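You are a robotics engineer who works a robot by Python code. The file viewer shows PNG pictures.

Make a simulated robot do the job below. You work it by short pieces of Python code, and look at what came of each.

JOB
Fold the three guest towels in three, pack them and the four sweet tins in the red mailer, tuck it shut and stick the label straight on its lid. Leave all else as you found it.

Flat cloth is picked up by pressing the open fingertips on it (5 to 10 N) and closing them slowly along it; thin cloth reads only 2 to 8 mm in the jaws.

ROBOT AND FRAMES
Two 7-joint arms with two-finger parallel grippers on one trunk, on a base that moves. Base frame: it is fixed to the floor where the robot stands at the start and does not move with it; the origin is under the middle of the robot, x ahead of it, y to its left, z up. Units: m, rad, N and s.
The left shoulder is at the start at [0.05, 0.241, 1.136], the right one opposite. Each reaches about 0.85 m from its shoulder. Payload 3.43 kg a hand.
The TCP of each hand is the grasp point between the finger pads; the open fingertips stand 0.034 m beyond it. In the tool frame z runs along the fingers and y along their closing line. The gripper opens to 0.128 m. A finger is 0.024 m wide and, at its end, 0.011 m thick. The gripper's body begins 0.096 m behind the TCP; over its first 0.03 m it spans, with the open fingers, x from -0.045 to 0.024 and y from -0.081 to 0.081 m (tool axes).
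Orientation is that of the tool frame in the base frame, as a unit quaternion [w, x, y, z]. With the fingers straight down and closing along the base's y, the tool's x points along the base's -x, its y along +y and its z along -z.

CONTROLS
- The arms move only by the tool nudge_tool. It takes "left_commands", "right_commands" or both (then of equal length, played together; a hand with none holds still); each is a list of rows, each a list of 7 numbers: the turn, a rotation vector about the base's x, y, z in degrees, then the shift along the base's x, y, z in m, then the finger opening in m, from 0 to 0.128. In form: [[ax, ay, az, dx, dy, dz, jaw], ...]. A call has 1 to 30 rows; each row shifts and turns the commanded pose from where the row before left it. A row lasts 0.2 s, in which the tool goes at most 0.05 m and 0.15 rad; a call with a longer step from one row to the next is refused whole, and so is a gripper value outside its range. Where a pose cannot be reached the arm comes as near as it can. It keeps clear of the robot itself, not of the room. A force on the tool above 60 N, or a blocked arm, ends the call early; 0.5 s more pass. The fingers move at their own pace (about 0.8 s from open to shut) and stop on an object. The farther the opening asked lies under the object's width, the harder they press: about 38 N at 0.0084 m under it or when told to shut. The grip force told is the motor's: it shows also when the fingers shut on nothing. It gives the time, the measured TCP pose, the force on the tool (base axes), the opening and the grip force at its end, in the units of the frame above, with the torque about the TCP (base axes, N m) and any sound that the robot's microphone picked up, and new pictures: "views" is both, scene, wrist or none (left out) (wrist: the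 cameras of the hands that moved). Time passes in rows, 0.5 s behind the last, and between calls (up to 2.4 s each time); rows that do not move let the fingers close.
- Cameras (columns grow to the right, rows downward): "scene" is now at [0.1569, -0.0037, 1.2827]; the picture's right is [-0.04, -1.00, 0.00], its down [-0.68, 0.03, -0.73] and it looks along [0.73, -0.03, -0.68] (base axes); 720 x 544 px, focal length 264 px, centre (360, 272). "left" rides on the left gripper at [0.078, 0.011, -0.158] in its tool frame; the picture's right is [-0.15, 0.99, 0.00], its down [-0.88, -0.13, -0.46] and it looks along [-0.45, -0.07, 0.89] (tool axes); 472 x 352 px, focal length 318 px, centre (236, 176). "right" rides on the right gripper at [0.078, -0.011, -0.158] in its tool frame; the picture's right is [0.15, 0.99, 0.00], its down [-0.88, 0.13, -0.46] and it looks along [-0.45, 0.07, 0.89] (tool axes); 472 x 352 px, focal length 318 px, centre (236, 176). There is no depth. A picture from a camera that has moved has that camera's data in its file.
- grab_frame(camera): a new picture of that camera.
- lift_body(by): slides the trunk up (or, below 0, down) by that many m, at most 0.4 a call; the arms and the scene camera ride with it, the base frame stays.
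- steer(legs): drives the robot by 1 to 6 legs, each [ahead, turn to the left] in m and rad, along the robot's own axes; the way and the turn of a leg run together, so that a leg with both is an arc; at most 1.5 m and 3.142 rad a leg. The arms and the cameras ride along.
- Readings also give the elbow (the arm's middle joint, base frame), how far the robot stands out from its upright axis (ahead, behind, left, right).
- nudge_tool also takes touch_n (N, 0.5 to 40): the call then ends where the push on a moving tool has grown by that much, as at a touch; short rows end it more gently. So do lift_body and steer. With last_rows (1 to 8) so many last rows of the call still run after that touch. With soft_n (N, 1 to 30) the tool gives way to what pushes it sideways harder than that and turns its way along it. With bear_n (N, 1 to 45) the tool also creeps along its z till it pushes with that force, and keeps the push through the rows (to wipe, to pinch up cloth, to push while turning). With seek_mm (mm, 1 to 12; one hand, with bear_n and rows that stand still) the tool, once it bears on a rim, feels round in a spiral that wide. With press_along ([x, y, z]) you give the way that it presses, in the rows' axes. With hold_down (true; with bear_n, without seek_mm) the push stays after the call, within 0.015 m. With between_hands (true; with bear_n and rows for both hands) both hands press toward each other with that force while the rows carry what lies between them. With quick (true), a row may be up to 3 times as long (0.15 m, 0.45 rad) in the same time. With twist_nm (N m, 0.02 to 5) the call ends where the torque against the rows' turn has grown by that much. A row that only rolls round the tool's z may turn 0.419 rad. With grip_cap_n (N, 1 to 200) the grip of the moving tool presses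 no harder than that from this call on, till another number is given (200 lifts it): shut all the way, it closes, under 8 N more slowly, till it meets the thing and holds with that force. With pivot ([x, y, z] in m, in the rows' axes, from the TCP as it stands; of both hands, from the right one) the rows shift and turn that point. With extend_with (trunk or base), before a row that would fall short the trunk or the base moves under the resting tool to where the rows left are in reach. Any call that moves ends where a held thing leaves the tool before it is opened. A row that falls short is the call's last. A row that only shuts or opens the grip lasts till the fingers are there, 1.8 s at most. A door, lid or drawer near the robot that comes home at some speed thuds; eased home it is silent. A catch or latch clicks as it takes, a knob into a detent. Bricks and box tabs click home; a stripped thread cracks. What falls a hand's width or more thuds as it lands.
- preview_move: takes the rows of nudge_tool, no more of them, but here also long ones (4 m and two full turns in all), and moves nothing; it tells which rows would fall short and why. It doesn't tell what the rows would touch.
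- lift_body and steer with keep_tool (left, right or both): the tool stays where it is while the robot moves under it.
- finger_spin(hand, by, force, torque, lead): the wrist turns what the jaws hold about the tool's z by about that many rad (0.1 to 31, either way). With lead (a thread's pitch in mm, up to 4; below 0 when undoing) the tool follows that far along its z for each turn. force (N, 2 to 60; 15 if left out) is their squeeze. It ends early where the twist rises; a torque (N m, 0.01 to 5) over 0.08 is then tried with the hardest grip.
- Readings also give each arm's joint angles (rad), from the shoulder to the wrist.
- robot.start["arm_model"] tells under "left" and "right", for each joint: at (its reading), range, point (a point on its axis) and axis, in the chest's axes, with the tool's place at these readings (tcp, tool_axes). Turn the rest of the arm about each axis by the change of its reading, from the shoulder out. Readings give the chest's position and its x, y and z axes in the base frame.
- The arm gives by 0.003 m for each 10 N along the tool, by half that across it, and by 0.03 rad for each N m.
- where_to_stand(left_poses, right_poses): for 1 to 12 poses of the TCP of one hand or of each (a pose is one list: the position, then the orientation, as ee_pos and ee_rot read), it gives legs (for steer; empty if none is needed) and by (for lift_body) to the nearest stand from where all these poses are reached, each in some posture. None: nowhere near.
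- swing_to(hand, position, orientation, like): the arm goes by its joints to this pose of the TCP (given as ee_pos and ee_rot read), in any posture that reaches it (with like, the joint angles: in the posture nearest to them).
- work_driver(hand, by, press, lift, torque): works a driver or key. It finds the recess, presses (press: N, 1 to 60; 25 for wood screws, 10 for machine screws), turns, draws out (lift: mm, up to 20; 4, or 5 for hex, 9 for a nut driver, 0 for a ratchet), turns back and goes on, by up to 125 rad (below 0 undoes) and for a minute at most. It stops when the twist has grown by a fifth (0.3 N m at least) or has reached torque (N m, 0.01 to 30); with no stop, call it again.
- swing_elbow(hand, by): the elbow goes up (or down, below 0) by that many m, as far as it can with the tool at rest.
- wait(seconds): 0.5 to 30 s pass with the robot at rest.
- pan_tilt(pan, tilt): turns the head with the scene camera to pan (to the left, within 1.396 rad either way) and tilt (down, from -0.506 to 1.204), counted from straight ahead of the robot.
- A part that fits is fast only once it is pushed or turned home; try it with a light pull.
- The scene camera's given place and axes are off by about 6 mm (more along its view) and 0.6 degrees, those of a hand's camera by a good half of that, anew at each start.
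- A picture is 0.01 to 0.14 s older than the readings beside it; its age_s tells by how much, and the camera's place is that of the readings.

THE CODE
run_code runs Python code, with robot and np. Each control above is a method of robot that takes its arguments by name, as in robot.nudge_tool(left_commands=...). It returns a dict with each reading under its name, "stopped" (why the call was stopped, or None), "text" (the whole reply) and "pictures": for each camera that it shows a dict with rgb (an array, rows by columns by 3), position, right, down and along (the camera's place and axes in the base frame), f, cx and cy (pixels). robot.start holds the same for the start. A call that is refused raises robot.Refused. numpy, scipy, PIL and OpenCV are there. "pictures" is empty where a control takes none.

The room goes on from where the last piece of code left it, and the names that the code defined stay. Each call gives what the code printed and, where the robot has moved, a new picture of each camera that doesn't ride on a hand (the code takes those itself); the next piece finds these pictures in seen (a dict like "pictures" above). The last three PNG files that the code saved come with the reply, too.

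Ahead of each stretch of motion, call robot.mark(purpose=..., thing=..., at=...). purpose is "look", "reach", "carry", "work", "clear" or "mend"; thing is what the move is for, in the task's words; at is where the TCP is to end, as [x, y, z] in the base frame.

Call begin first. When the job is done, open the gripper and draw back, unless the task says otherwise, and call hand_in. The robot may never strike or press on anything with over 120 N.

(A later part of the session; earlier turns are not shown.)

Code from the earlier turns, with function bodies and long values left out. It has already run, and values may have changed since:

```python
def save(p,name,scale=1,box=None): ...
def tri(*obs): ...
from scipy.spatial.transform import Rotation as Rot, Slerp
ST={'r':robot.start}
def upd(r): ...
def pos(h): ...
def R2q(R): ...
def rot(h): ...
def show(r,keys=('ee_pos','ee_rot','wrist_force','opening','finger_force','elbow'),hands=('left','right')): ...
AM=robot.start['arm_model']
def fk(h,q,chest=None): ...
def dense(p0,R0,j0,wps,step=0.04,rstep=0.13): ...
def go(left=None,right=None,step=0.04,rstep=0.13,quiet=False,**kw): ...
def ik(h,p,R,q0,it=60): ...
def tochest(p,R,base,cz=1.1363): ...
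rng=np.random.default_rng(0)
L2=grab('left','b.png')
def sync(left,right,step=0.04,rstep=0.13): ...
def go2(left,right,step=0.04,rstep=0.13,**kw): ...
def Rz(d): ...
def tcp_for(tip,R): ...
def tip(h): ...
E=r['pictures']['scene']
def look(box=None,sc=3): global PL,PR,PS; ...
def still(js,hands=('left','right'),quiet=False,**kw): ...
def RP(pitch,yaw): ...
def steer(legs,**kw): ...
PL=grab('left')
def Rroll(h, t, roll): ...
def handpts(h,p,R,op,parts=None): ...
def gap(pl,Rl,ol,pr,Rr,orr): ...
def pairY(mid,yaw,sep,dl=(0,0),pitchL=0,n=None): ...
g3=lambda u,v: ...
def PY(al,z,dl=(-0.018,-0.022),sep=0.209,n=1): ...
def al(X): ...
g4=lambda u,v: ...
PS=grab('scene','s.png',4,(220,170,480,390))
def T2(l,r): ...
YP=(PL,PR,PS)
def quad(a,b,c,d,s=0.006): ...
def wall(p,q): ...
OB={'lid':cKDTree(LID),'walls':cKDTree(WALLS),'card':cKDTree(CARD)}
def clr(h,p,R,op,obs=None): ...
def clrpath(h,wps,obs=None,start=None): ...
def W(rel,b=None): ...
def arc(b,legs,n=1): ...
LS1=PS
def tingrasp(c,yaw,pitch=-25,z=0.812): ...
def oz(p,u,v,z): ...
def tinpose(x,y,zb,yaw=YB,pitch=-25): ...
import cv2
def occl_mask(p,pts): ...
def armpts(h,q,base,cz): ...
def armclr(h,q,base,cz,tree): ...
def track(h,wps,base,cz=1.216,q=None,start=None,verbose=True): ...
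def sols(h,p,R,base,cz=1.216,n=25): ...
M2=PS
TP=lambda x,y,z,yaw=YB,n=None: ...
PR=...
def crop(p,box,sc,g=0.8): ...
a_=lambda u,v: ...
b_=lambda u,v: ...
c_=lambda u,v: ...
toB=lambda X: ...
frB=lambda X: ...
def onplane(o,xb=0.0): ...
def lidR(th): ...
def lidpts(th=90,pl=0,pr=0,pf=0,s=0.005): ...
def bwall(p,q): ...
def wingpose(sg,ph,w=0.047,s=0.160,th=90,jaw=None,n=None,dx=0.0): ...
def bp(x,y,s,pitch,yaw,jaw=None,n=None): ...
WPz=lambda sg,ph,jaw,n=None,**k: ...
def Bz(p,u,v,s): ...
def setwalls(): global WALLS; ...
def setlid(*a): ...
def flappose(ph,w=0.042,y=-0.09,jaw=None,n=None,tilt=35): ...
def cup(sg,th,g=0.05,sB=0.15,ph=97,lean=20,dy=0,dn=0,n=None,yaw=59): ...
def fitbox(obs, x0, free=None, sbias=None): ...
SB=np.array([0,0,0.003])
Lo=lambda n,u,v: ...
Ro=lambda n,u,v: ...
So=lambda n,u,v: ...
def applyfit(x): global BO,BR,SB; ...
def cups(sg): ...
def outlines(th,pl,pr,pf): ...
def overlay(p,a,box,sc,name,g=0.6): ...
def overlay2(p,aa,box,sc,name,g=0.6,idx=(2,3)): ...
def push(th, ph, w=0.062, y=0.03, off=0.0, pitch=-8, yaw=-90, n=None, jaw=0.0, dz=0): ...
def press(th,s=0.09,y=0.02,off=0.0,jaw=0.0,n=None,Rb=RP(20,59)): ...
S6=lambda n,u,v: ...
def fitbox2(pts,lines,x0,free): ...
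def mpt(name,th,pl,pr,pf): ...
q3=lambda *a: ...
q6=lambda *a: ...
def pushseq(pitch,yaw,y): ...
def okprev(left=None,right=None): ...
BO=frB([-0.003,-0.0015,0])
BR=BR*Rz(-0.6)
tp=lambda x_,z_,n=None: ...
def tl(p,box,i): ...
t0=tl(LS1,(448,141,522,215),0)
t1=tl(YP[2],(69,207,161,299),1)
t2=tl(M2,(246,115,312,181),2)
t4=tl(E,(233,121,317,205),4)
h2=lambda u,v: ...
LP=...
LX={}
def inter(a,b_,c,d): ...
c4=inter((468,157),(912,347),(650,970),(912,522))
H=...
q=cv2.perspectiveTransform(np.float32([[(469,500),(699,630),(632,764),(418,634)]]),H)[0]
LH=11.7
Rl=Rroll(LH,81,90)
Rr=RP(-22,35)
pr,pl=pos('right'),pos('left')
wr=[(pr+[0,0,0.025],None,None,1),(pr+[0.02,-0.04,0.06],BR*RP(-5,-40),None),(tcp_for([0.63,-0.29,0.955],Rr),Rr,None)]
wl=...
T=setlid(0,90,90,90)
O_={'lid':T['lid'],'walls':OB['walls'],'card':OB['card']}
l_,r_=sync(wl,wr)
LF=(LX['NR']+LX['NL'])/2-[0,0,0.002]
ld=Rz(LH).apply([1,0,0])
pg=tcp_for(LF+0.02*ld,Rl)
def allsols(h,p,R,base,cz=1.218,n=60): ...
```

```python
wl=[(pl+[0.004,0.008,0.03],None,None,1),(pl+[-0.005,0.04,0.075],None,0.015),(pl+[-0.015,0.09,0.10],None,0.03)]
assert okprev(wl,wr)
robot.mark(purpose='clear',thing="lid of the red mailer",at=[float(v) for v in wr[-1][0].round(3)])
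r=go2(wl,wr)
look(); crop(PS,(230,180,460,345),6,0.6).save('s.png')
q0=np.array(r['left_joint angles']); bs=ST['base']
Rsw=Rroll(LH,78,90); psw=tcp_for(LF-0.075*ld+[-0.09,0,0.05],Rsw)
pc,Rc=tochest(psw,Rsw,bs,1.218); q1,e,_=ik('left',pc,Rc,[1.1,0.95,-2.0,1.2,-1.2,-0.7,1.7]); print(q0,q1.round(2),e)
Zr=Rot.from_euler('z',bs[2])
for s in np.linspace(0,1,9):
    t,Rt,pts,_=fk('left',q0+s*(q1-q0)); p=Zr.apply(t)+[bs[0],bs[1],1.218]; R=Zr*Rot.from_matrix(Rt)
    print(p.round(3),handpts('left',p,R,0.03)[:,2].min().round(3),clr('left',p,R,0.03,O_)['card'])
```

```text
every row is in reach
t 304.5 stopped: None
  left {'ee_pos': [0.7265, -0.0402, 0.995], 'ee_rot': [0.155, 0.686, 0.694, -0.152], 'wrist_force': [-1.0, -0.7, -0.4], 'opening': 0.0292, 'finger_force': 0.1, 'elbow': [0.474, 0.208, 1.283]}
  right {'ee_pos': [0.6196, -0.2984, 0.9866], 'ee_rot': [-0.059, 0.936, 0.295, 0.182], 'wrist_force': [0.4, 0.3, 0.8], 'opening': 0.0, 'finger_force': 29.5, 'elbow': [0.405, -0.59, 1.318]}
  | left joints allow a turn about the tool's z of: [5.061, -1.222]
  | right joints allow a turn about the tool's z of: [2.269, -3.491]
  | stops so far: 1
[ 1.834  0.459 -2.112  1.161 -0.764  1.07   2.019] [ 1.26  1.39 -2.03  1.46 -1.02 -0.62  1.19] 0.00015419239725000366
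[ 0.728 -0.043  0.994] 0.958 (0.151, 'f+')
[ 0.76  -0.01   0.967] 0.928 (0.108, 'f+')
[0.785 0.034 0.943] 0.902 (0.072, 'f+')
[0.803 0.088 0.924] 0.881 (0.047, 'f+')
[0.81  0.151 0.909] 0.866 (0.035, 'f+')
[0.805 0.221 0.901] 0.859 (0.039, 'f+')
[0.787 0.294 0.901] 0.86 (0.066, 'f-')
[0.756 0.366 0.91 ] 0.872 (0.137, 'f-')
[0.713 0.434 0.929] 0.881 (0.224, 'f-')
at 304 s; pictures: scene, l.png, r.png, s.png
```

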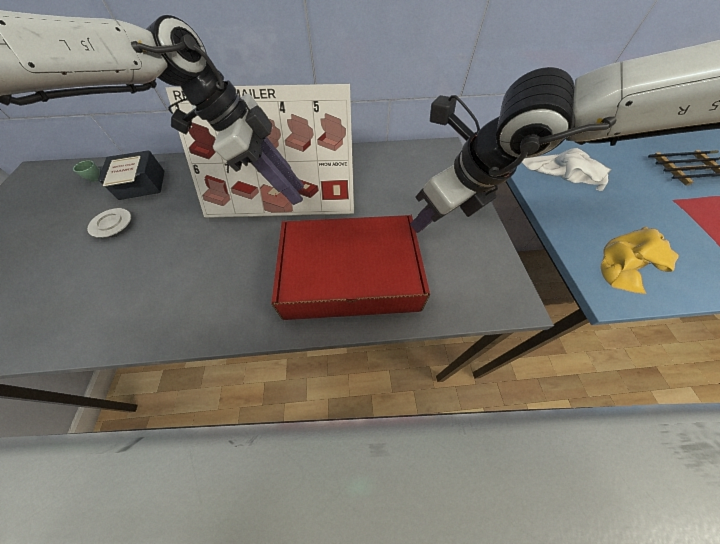

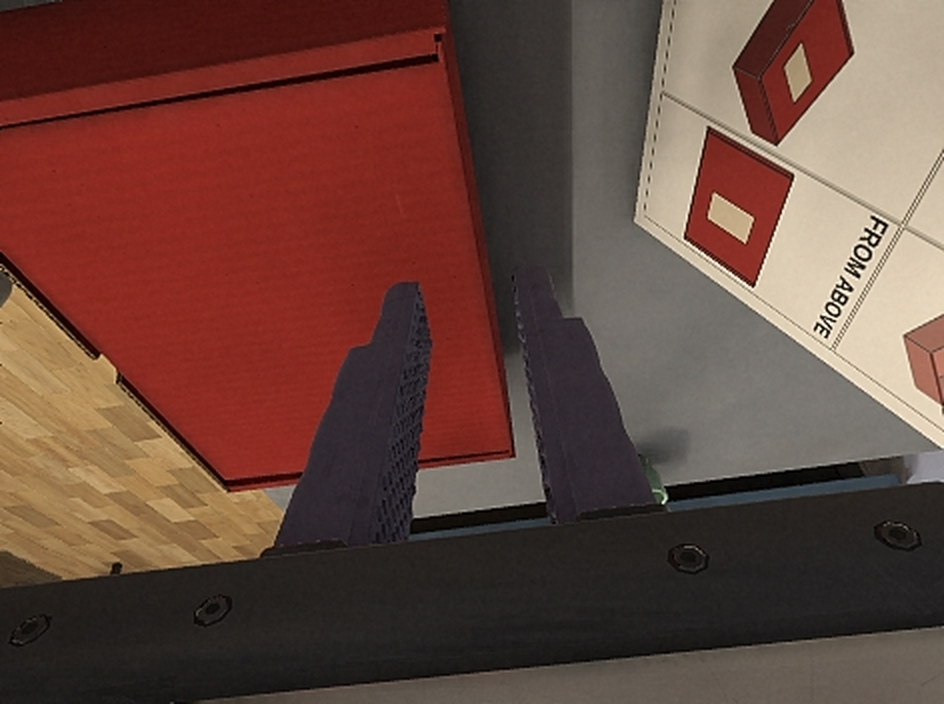

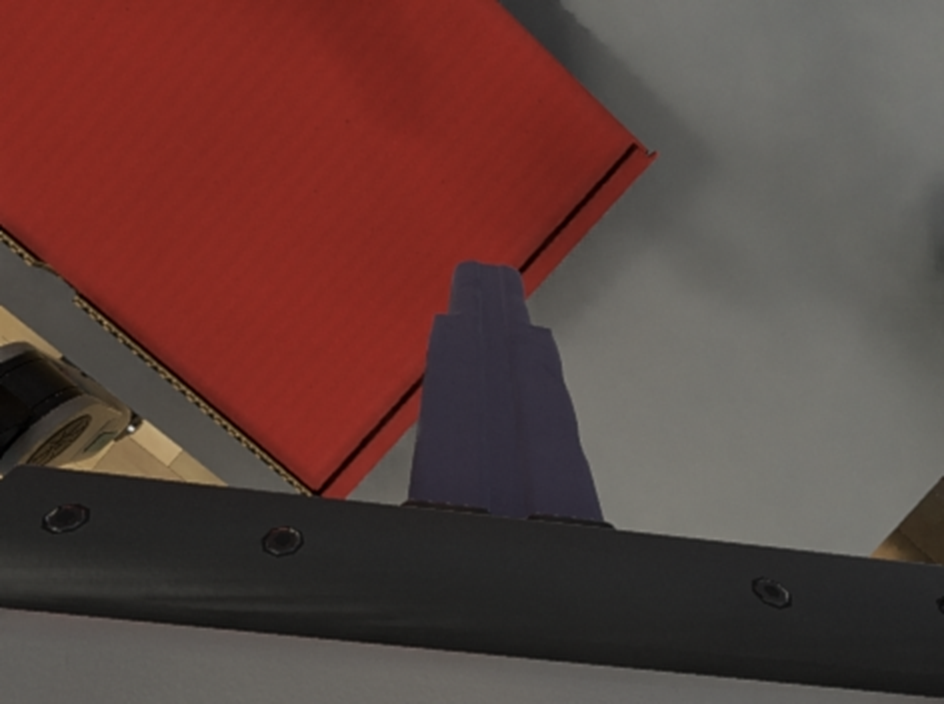

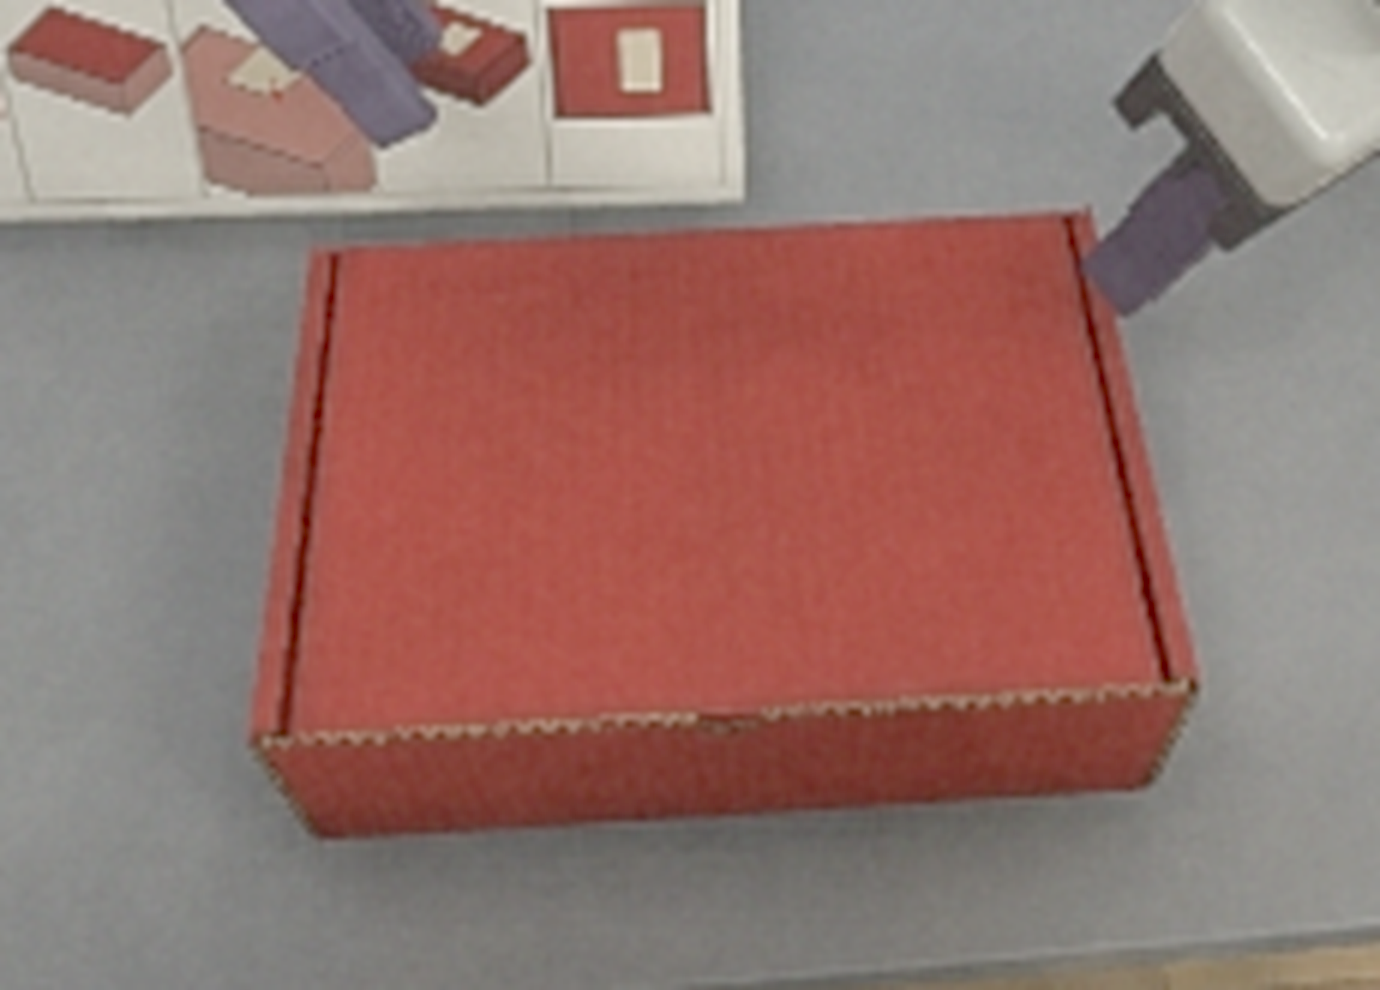

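```python
KF=(PL,PR,PS)
def simswing(h,q0,q1,bs,cz=1.218,op=0.03):
    Zr=Rot.from_euler('z',bs[2]); out=[]
    for s in np.linspace(0,1,13):
        t,Rt,pts,_=fk(h,q0+s*(q1-q0)); p=Zr.apply(t)+[bs[0],bs[1],cz]; R=Zr*Rot.from_matrix(Rt)
        out.append((*p,handpts(h,p,R,op)[:,2].min(),clr(h,p,R,op,O_)['card'][0],clr(h,p,R,op,O_)['walls'][0]))
    out=np.array(out); print('max x',out[:,0].max().round(3),'min z',out[:,3].min().round(3),'card',out[:,4].min(),'box',out[:,5].min()); return out
Rm=Rroll(-35,32,120)
wl=[([0.69,0.21,0.995],Rm,0.03)]
assert okprev(left=wl)
robot.mark(purpose='reach',thing="label",at=[float(v) for v in pg.round(3)])
r=go(left=wl)
q0=np.array(r['left_joint angles']); print(q0,q1.round(2)); o=simswing('left',q0,q1,bs); print(o[::2].round(3))
```

```text
every row is in reach
t 306.4 stopped: None
  left {'ee_pos': [0.6891, 0.2099, 0.9948], 'ee_rot': [0.271, 0.708, 0.65, 0.059], 'wrist_force': [-0.8, -0.9, -0.6], 'opening': 0.0292, 'finger_force': 0.1, 'elbow': [0.307, 0.377, 1.253]}
  | left joints allow a turn about the tool's z of: [4.712, -1.222]
  | stops so far: 1
[ 1.977  1.251 -2.152  1.677 -1.306  0.822  1.803] [ 1.26  1.39 -2.03  1.46 -1.02 -0.62  1.19]
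max x 0.75 min z 0.881 card 0.118 box 0.2
[[0.691 0.208 0.994 0.95  0.179 0.203]
 [0.716 0.215 0.976 0.932 0.149 0.201]
 [0.736 0.237 0.961 0.917 0.126 0.218]
 [0.748 0.272 0.948 0.906 0.118 0.254]
 [0.749 0.32  0.938 0.898 0.124 0.301]
 [0.738 0.375 0.931 0.893 0.161 0.334]
 [0.713 0.434 0.929 0.881 0.224 0.351]]
at 306 s; pictures: scene
```

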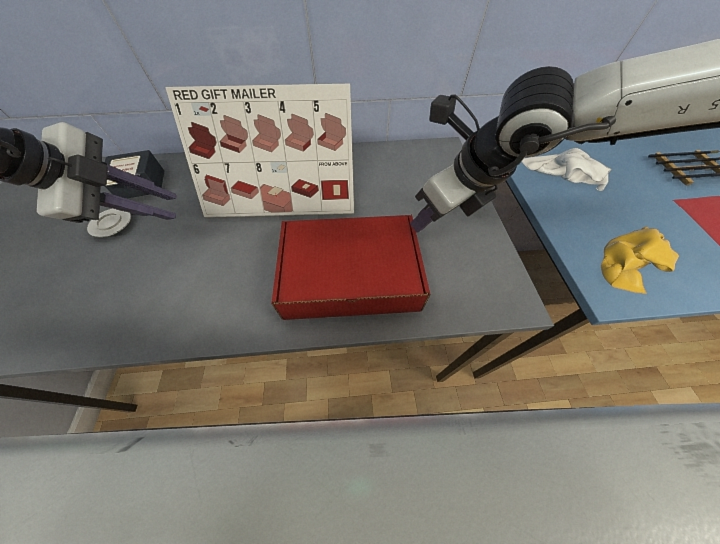

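```python
r=upd(robot.swing_to(hand='left',position=[float(v) for v in psw],orientation=[float(v) for v in R2q(Rsw)],like=[float(v) for v in q1])); show(r,hands=('left',)); print(r['left_joint angles'])
assert r['stopped'] is None and np.linalg.norm(pos('left')-psw)<0.01
steer([[0.088,0]])
look(); crop(PS,(0,100,240,280),5,0.7).save('s.png')
```

```text
t 308.8 stopped: None
  left {'ee_pos': [0.7124, 0.4351, 0.9288], 'ee_rot': [0.397, 0.49, 0.603, 0.488], 'wrist_force': [0.3, -0.4, 1.1], 'opening': 0.0292, 'finger_force': 0.1, 'elbow': [0.269, 0.389, 1.185]}
  | stops so far: 1
[1.26, 1.379, -2.03, 1.461, -1.009, -0.614, 1.183]
t 310.2 stopped: None
  left {'ee_pos': [0.7964, 0.4357, 0.9286], 'ee_rot': [0.396, 0.489, 0.604, 0.489], 'wrist_force': [0.7, 1.0, 1.0], 'opening': 0.0292, 'finger_force': 0.0, 'elbow': [0.352, 0.389, 1.185]}
  right {'ee_pos': [0.7067, -0.2973, 0.9862], 'ee_rot': [-0.058, 0.936, 0.295, 0.182], 'wrist_force': [-0.4, -1.9, -1.0], 'opening': 0.0, 'finger_force': 29.4, 'elbow': [0.493, -0.589, 1.318]}
  | stops so far: 1
[0.228, -0.15, -0.011]
at 310 s; pictures: scene, l.png, r.png, s.png
```

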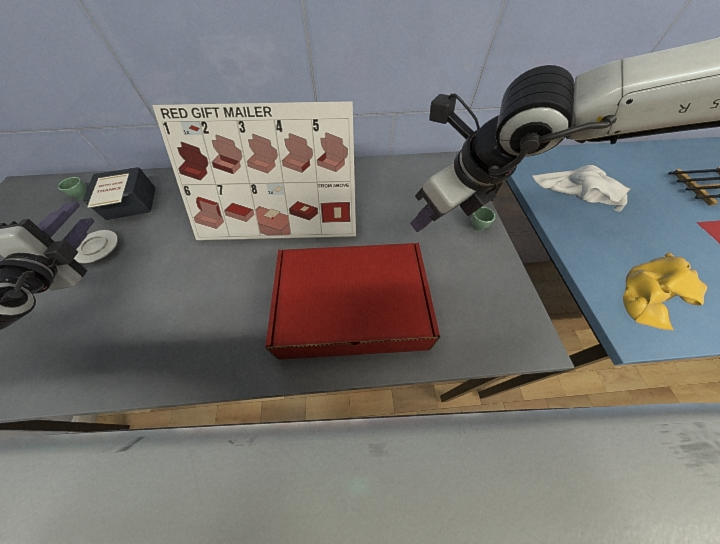

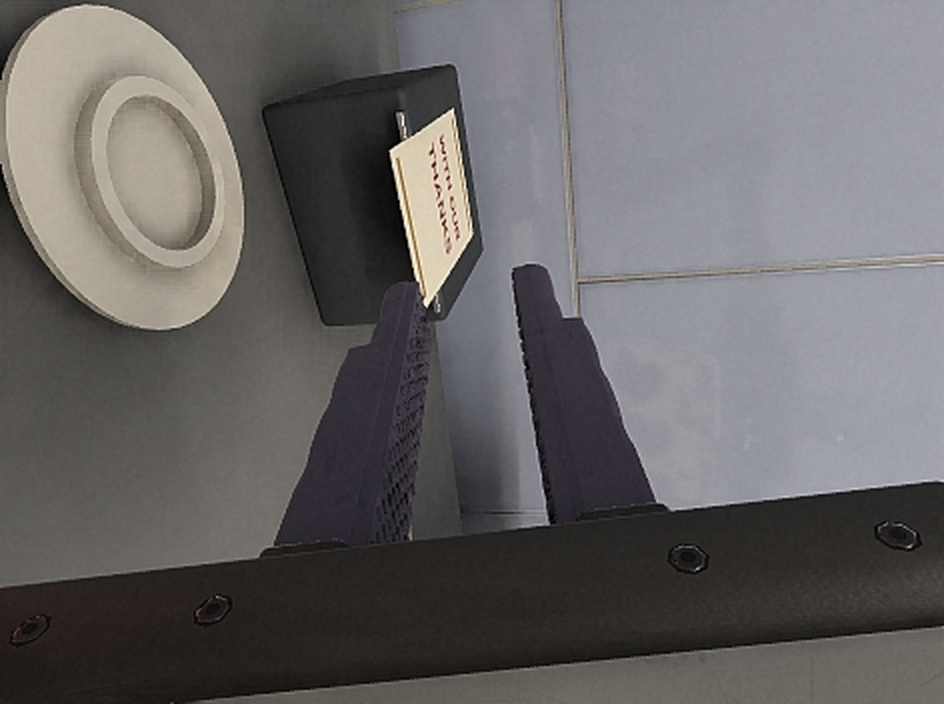

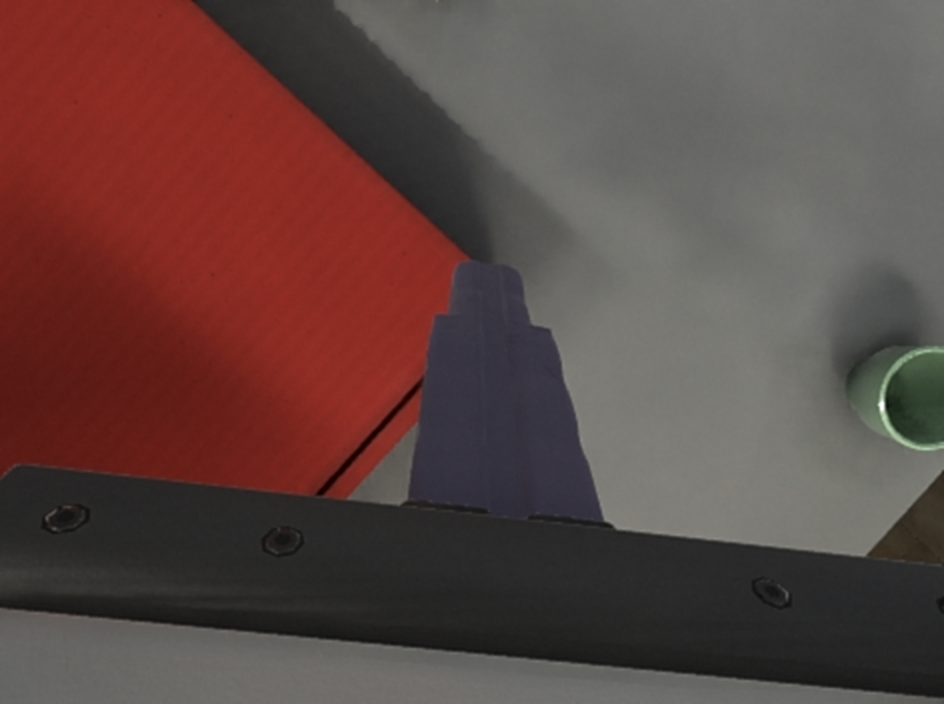

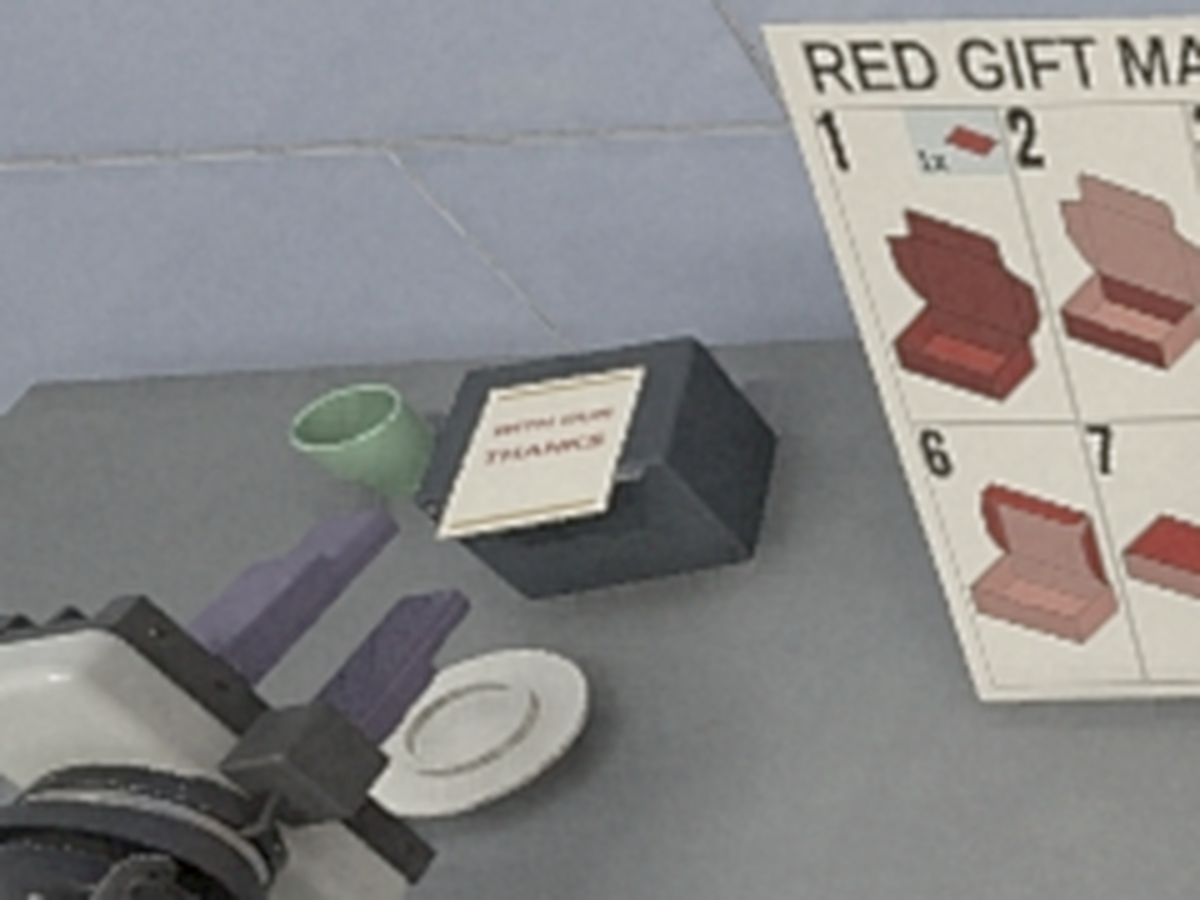

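```python
N1=(PL,PR,PS)
crop(PL,(160,20,260,175),8,0.7).save('m.png')
cur={'NL':(390,150),'FL':(453,108),'FR':(474,232),'NR':(426,308),'dFL':(401,92),'dBL':(453,65),'bFL':(263,108),'bFR':(324,325),'barL':(399,110)}
LY={}
for k,(u,v) in cur.items():
    o=[(PL,u/2,v/2)]+[q for q in LP[k] if q[0] is L2]
    if len(o)==2: LY[k],e=tri(*o); print(k,LY[k].round(4),e,'all',tri((PL,u/2,v/2),*LP[k])[0].round(4))
for a,b_2 in (('NL','FL'),('NR','FR'),('NR','NL')):
    d=LY[b_2]-LY[a]; print(a,b_2,round(np.linalg.norm(d),4),round(np.degrees(np.arctan2(d[1],d[0])),1),round(np.degrees(np.arcsin(d[2]/np.linalg.norm(d))),1))
```

```text
NL [0.9006 0.4938 0.8738] [0.0004, 0.0004] all [0.9003 0.494  0.8742]
FL [1.0094 0.5181 0.8751] [0.0009, 0.0009] all [1.0124 0.5178 0.8766]
FR [1.027  0.4454 0.8759] [0.001, 0.001] all [1.0323 0.4431 0.8749]
NR [0.9146 0.4214 0.8764] [0.0006, 0.0006] all [0.9173 0.4195 0.8736]
dFL [0.9282 0.5207 0.8722] [0.0006, 0.0006] all [0.9283 0.5204 0.873 ]
dBL [1.0322 0.5443 0.8719] [0.001, 0.001] all [1.0364 0.544  0.8722]
bFL [0.9292 0.5209 0.8013] [0.0011, 0.0011] all [0.9301 0.5207 0.8026]
barL [0.9306 0.5139 0.8692] [0.001, 0.001] all [0.9296 0.5138 0.8692]
NL FL 0.1115 12.6 0.7
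NR FR 0.115 12.1 -0.3
NR NL 0.0738 101.0 -2.1
at 310 s; pictures: m.png
```

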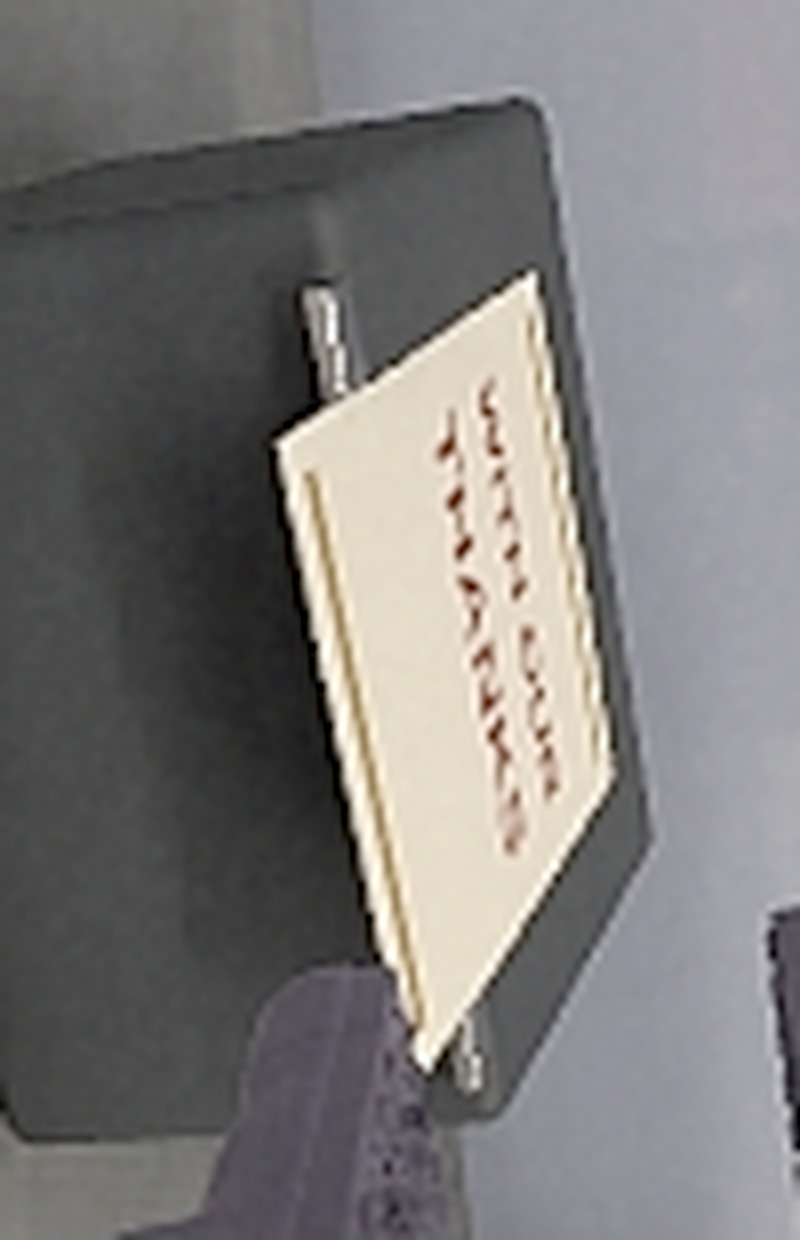

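```python
LH=12.0; ld=Rz(LH).apply([1,0,0]); LF=np.array([0.908,0.4573,0.874]); Rl=Rroll(LH,82,90)
wl=[(tcp_for(LF-0.03*ld+[0,0,0.008],Rl),Rl,0.024),(tcp_for(LF+0.003*ld+[0,0,0.002],Rl),Rl,0.022,1),(tcp_for(LF+0.018*ld+[0,0,0.0003],Rl),Rl,0.022,1)]
print(handpts('left',*wl[-1][:3])[:,2].min())
assert okprev(left=wl)
r=go(left=wl,step=0.035); print(r['left_joint angles'],tip('left'))
look(); crop(PS,(0,100,240,280),5,0.7).save('s.png'); crop(PL,(160,20,320,220),6,0.7).save('l.png')
```

```text
0.8230737383128985
every row is in reach
t 311.5 stopped: None
  left {'ee_pos': [0.8926, 0.4534, 0.8797], 'ee_rot': [0.414, 0.474, 0.588, 0.508], 'wrist_force': [-1.4, 0.4, 1.3], 'opening': 0.0216, 'finger_force': 0.0, 'elbow': [0.456, 0.322, 1.114]}
  | left joints allow a turn about the tool's z of: [4.712, -1.222]
  | stops so far: 1
[1.079, 0.918, -2.011, 0.735, -1.237, -0.627, 1.688] [0.9255 0.4604 0.8749]
at 311 s; pictures: scene, r.png, s.png, l.png
```

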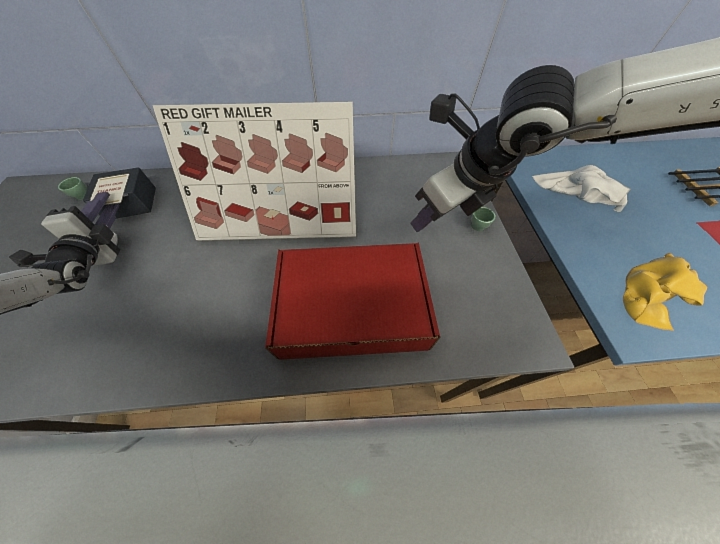

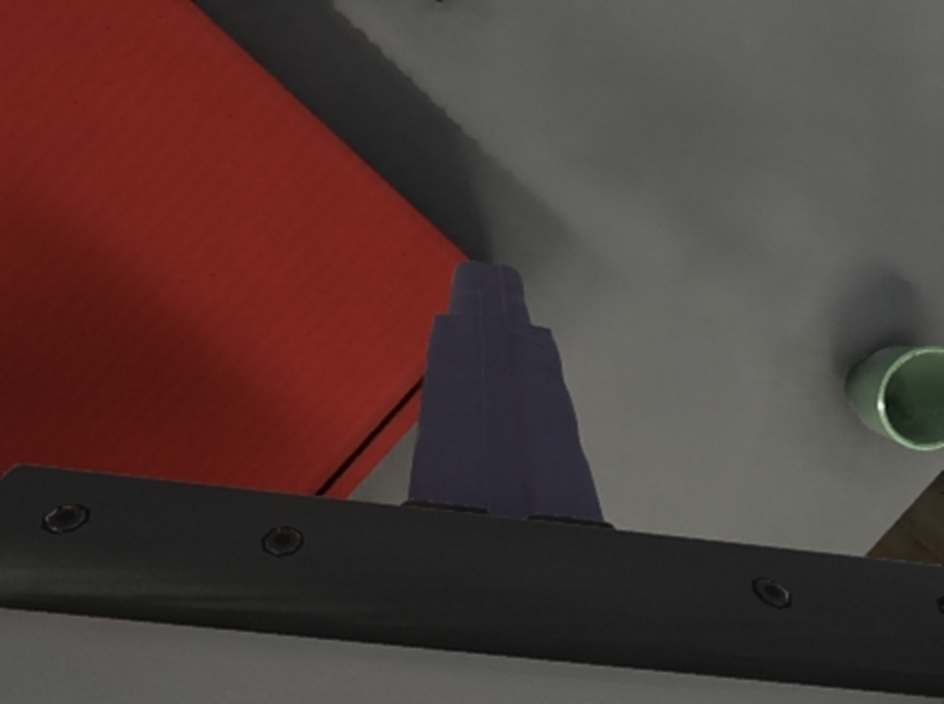

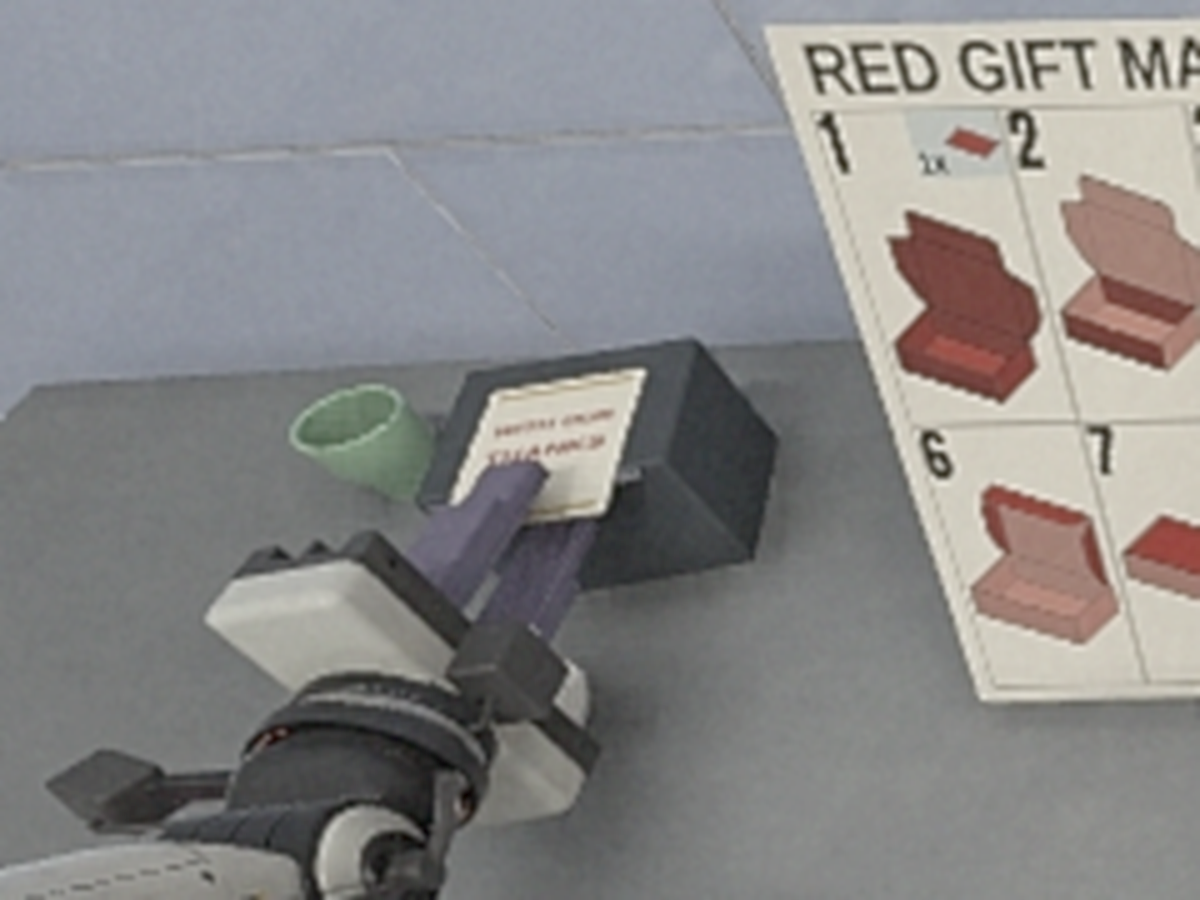

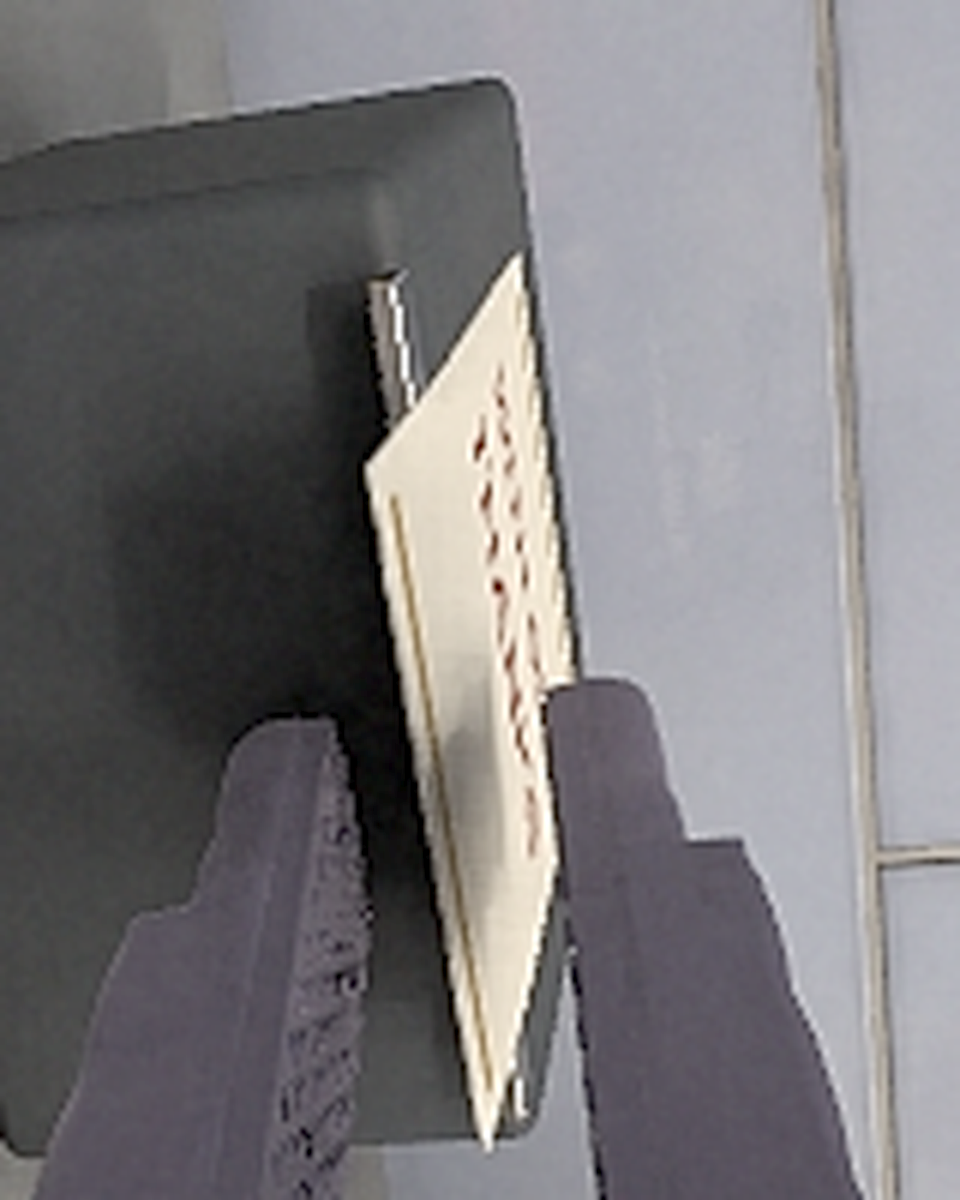

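```python
N2=(PL,PR,PS)
print('NL',tri((PL,160+365/6,20+467/6),(N1[0],195,75),LP['NL'][-1]),'NR',tri((PL,160+488/6,20+1153/6),(N1[0],213,154),LP['NR'][-1]))
r=still([0.0,0.0],hands=('left',)); print(r['left_torque'])
look(); crop(PS,(0,100,240,280),5,0.7).save('s.png'); crop(PL,(160,20,320,220),6,0.7).save('l.png')
```

```text
NL (array([0.9002, 0.4937, 0.8744]), [0.0005, 0.0007, 0.0002]) NR (array([0.9145, 0.4211, 0.8763]), [0.0007, 0.0009, 0.0003])
t 312.4 stopped: None
  left {'ee_pos': [0.8928, 0.4534, 0.884], 'wrist_force': [-1.2, -0.5, 3.9], 'opening': 0.0002, 'finger_force': 37.8}
  | left joints allow a turn about the tool's z of: [4.712, -1.222]
  | stops so far: 1
[0.2, -0.1, -0.61]
at 312 s; pictures: scene, r.png, s.png, l.png
```

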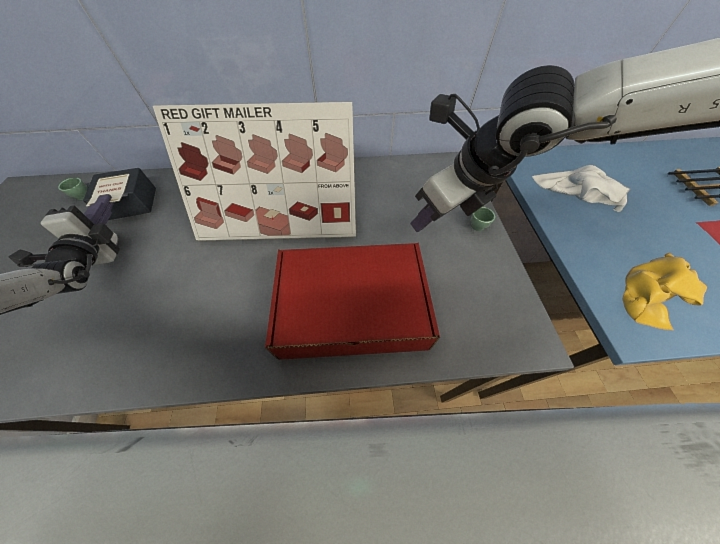

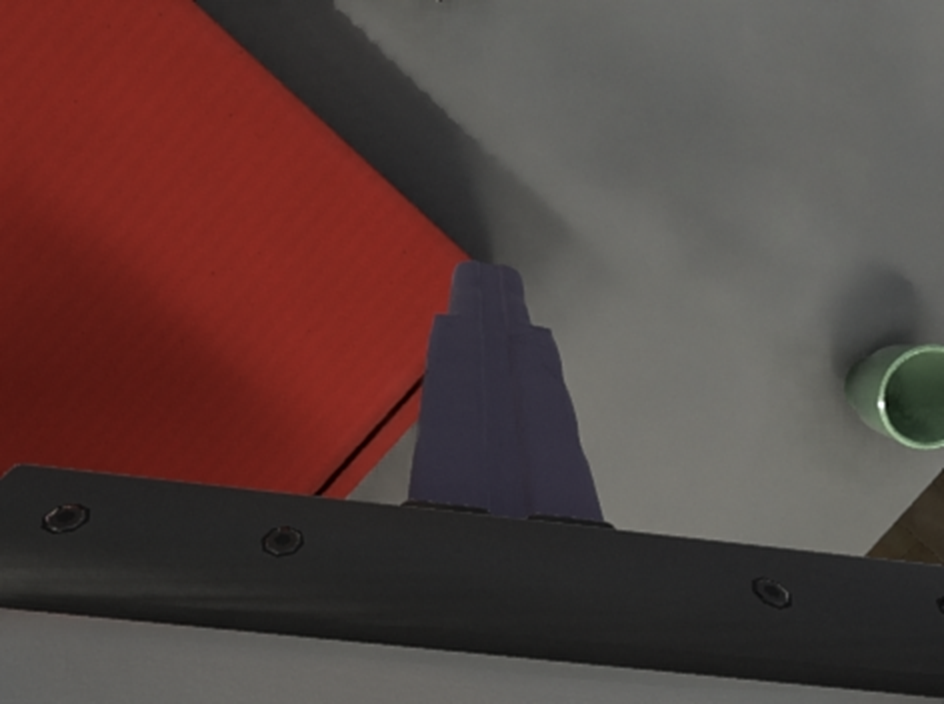

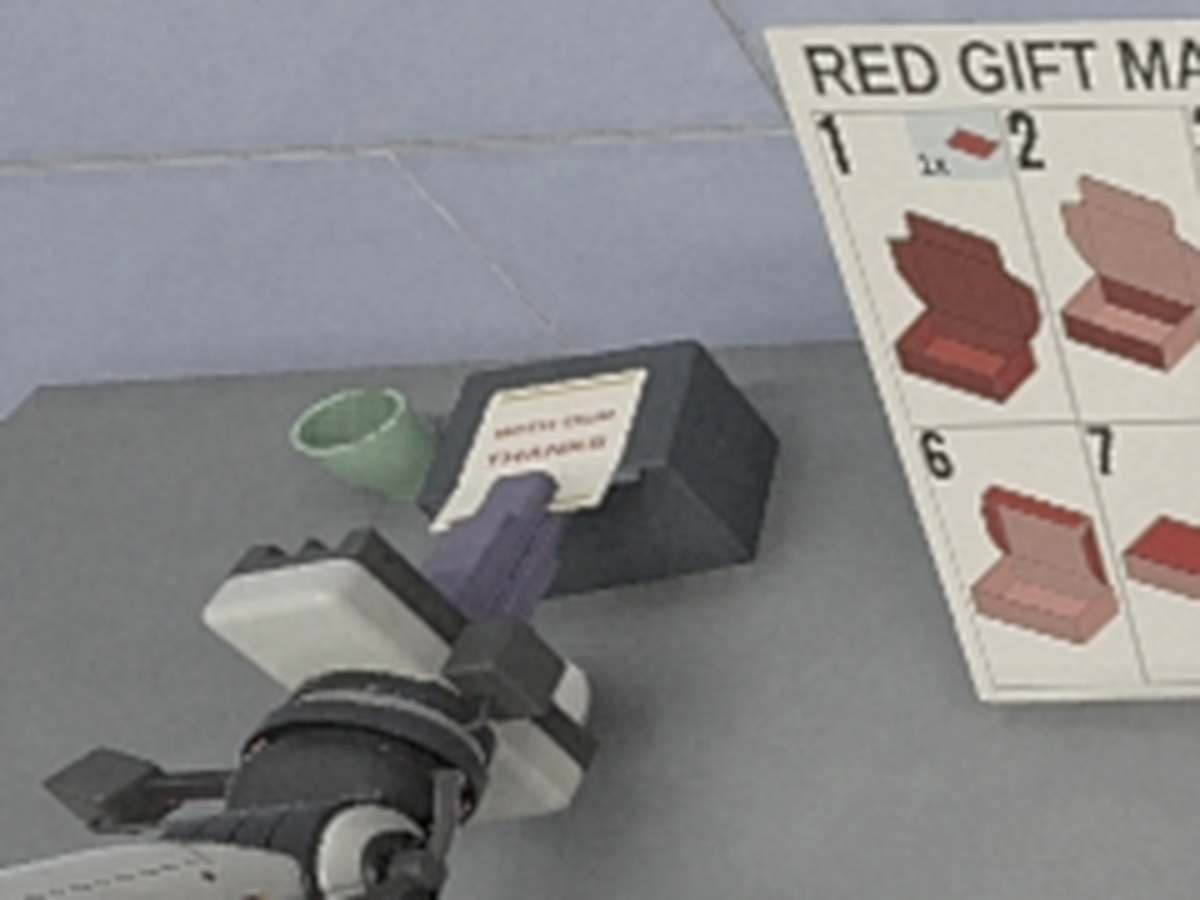

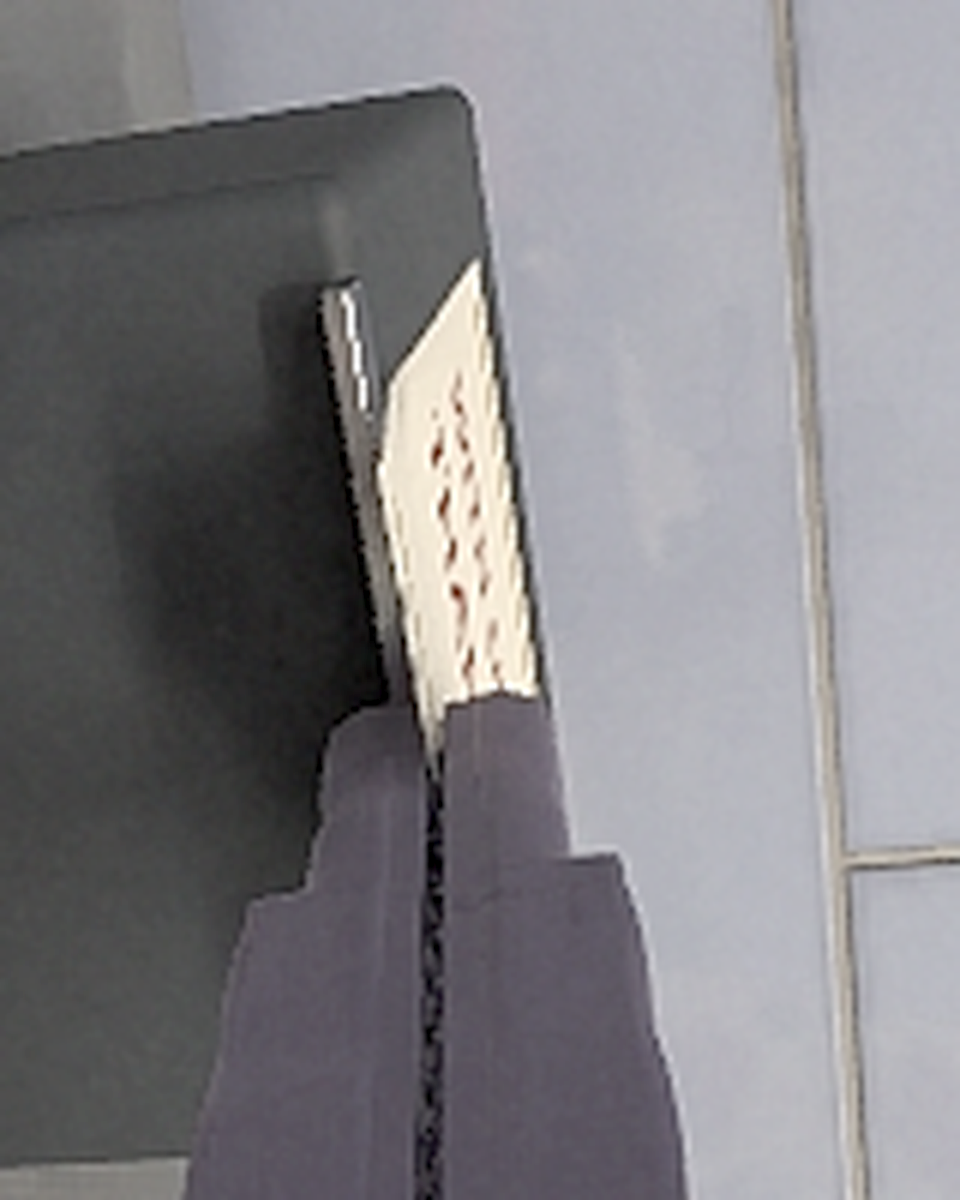

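```python
print(pos('left'),pos('right'))
print(rot('left'))
print(BO,BR,SB)
print(ld,LF)
```

```text
[0.8928 0.4534 0.884 ] [ 0.7063 -0.2978  0.9867]
Rotation.from_matrix(array([[-0.2103,  0.1225,  0.9699],
                            [ 0.9776,  0.0281,  0.2084],
                            [-0.0017,  0.9921, -0.1256]]))
[ 0.7284 -0.1575  0.885 ] Rotation.from_matrix(array([[ 1.    , -0.0004,  0.    ],
                            [ 0.0004,  1.    ,  0.    ],
                            [ 0.    ,  0.    ,  1.    ]])) [0.001  0.0021 0.0026]
[0.9781 0.2079 0.    ] [0.908  0.4573 0.874 ]
at 312 s; pictures: none, as the robot has not moved
```

```python
look()
```

```text
at 312 s; pictures: l.png, r.png
```

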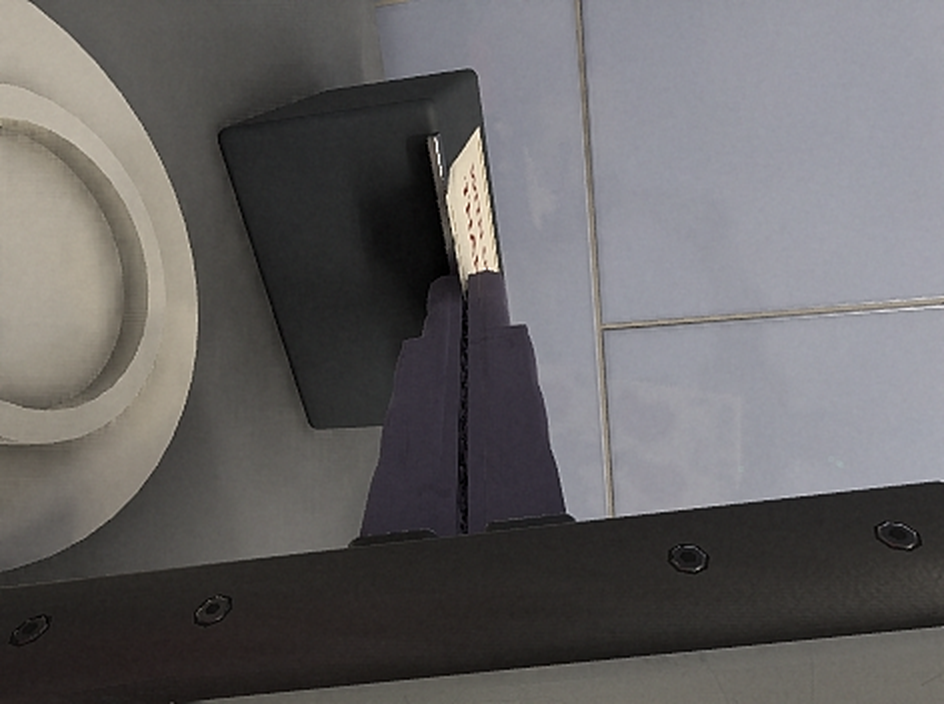

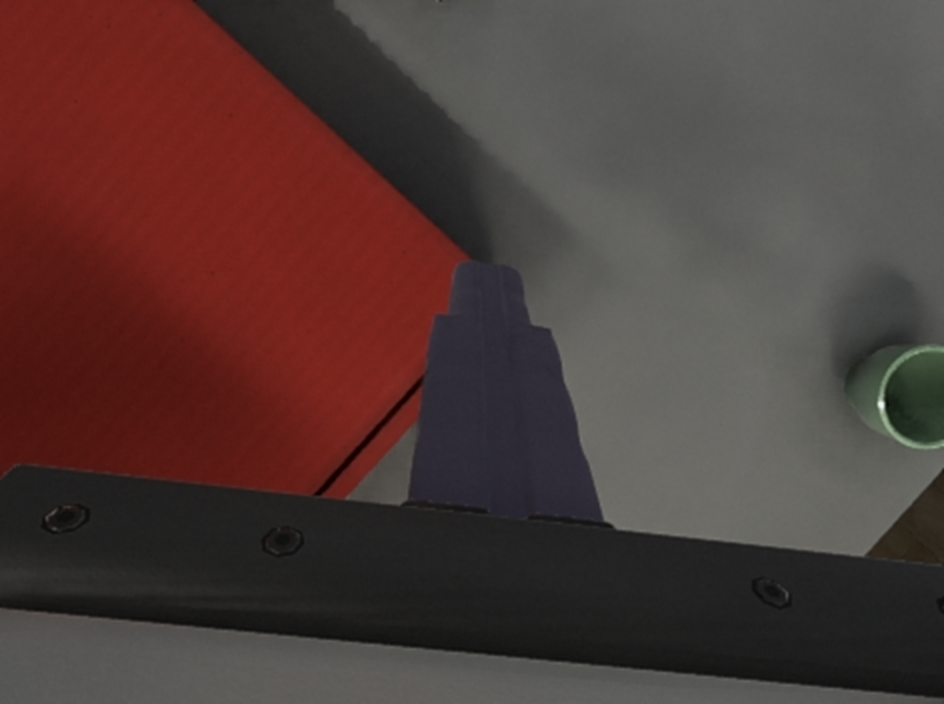

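```python
save(PS,'s.png',2)
crop(PS,(60,100,260,260),5).save('s2.png')
print(PS['position'],PS['along'])
r=robot.wait(seconds=0.5) if False else None
print(ST.keys())
print(ST['base'])
```

```text
[ 0.3684 -0.1579  1.3436] [ 0.5392 -0.033  -0.8416]
dict_keys(['r', 'base'])
[0.228, -0.15, -0.011]
at 312 s; pictures: s.png, s2.png
```

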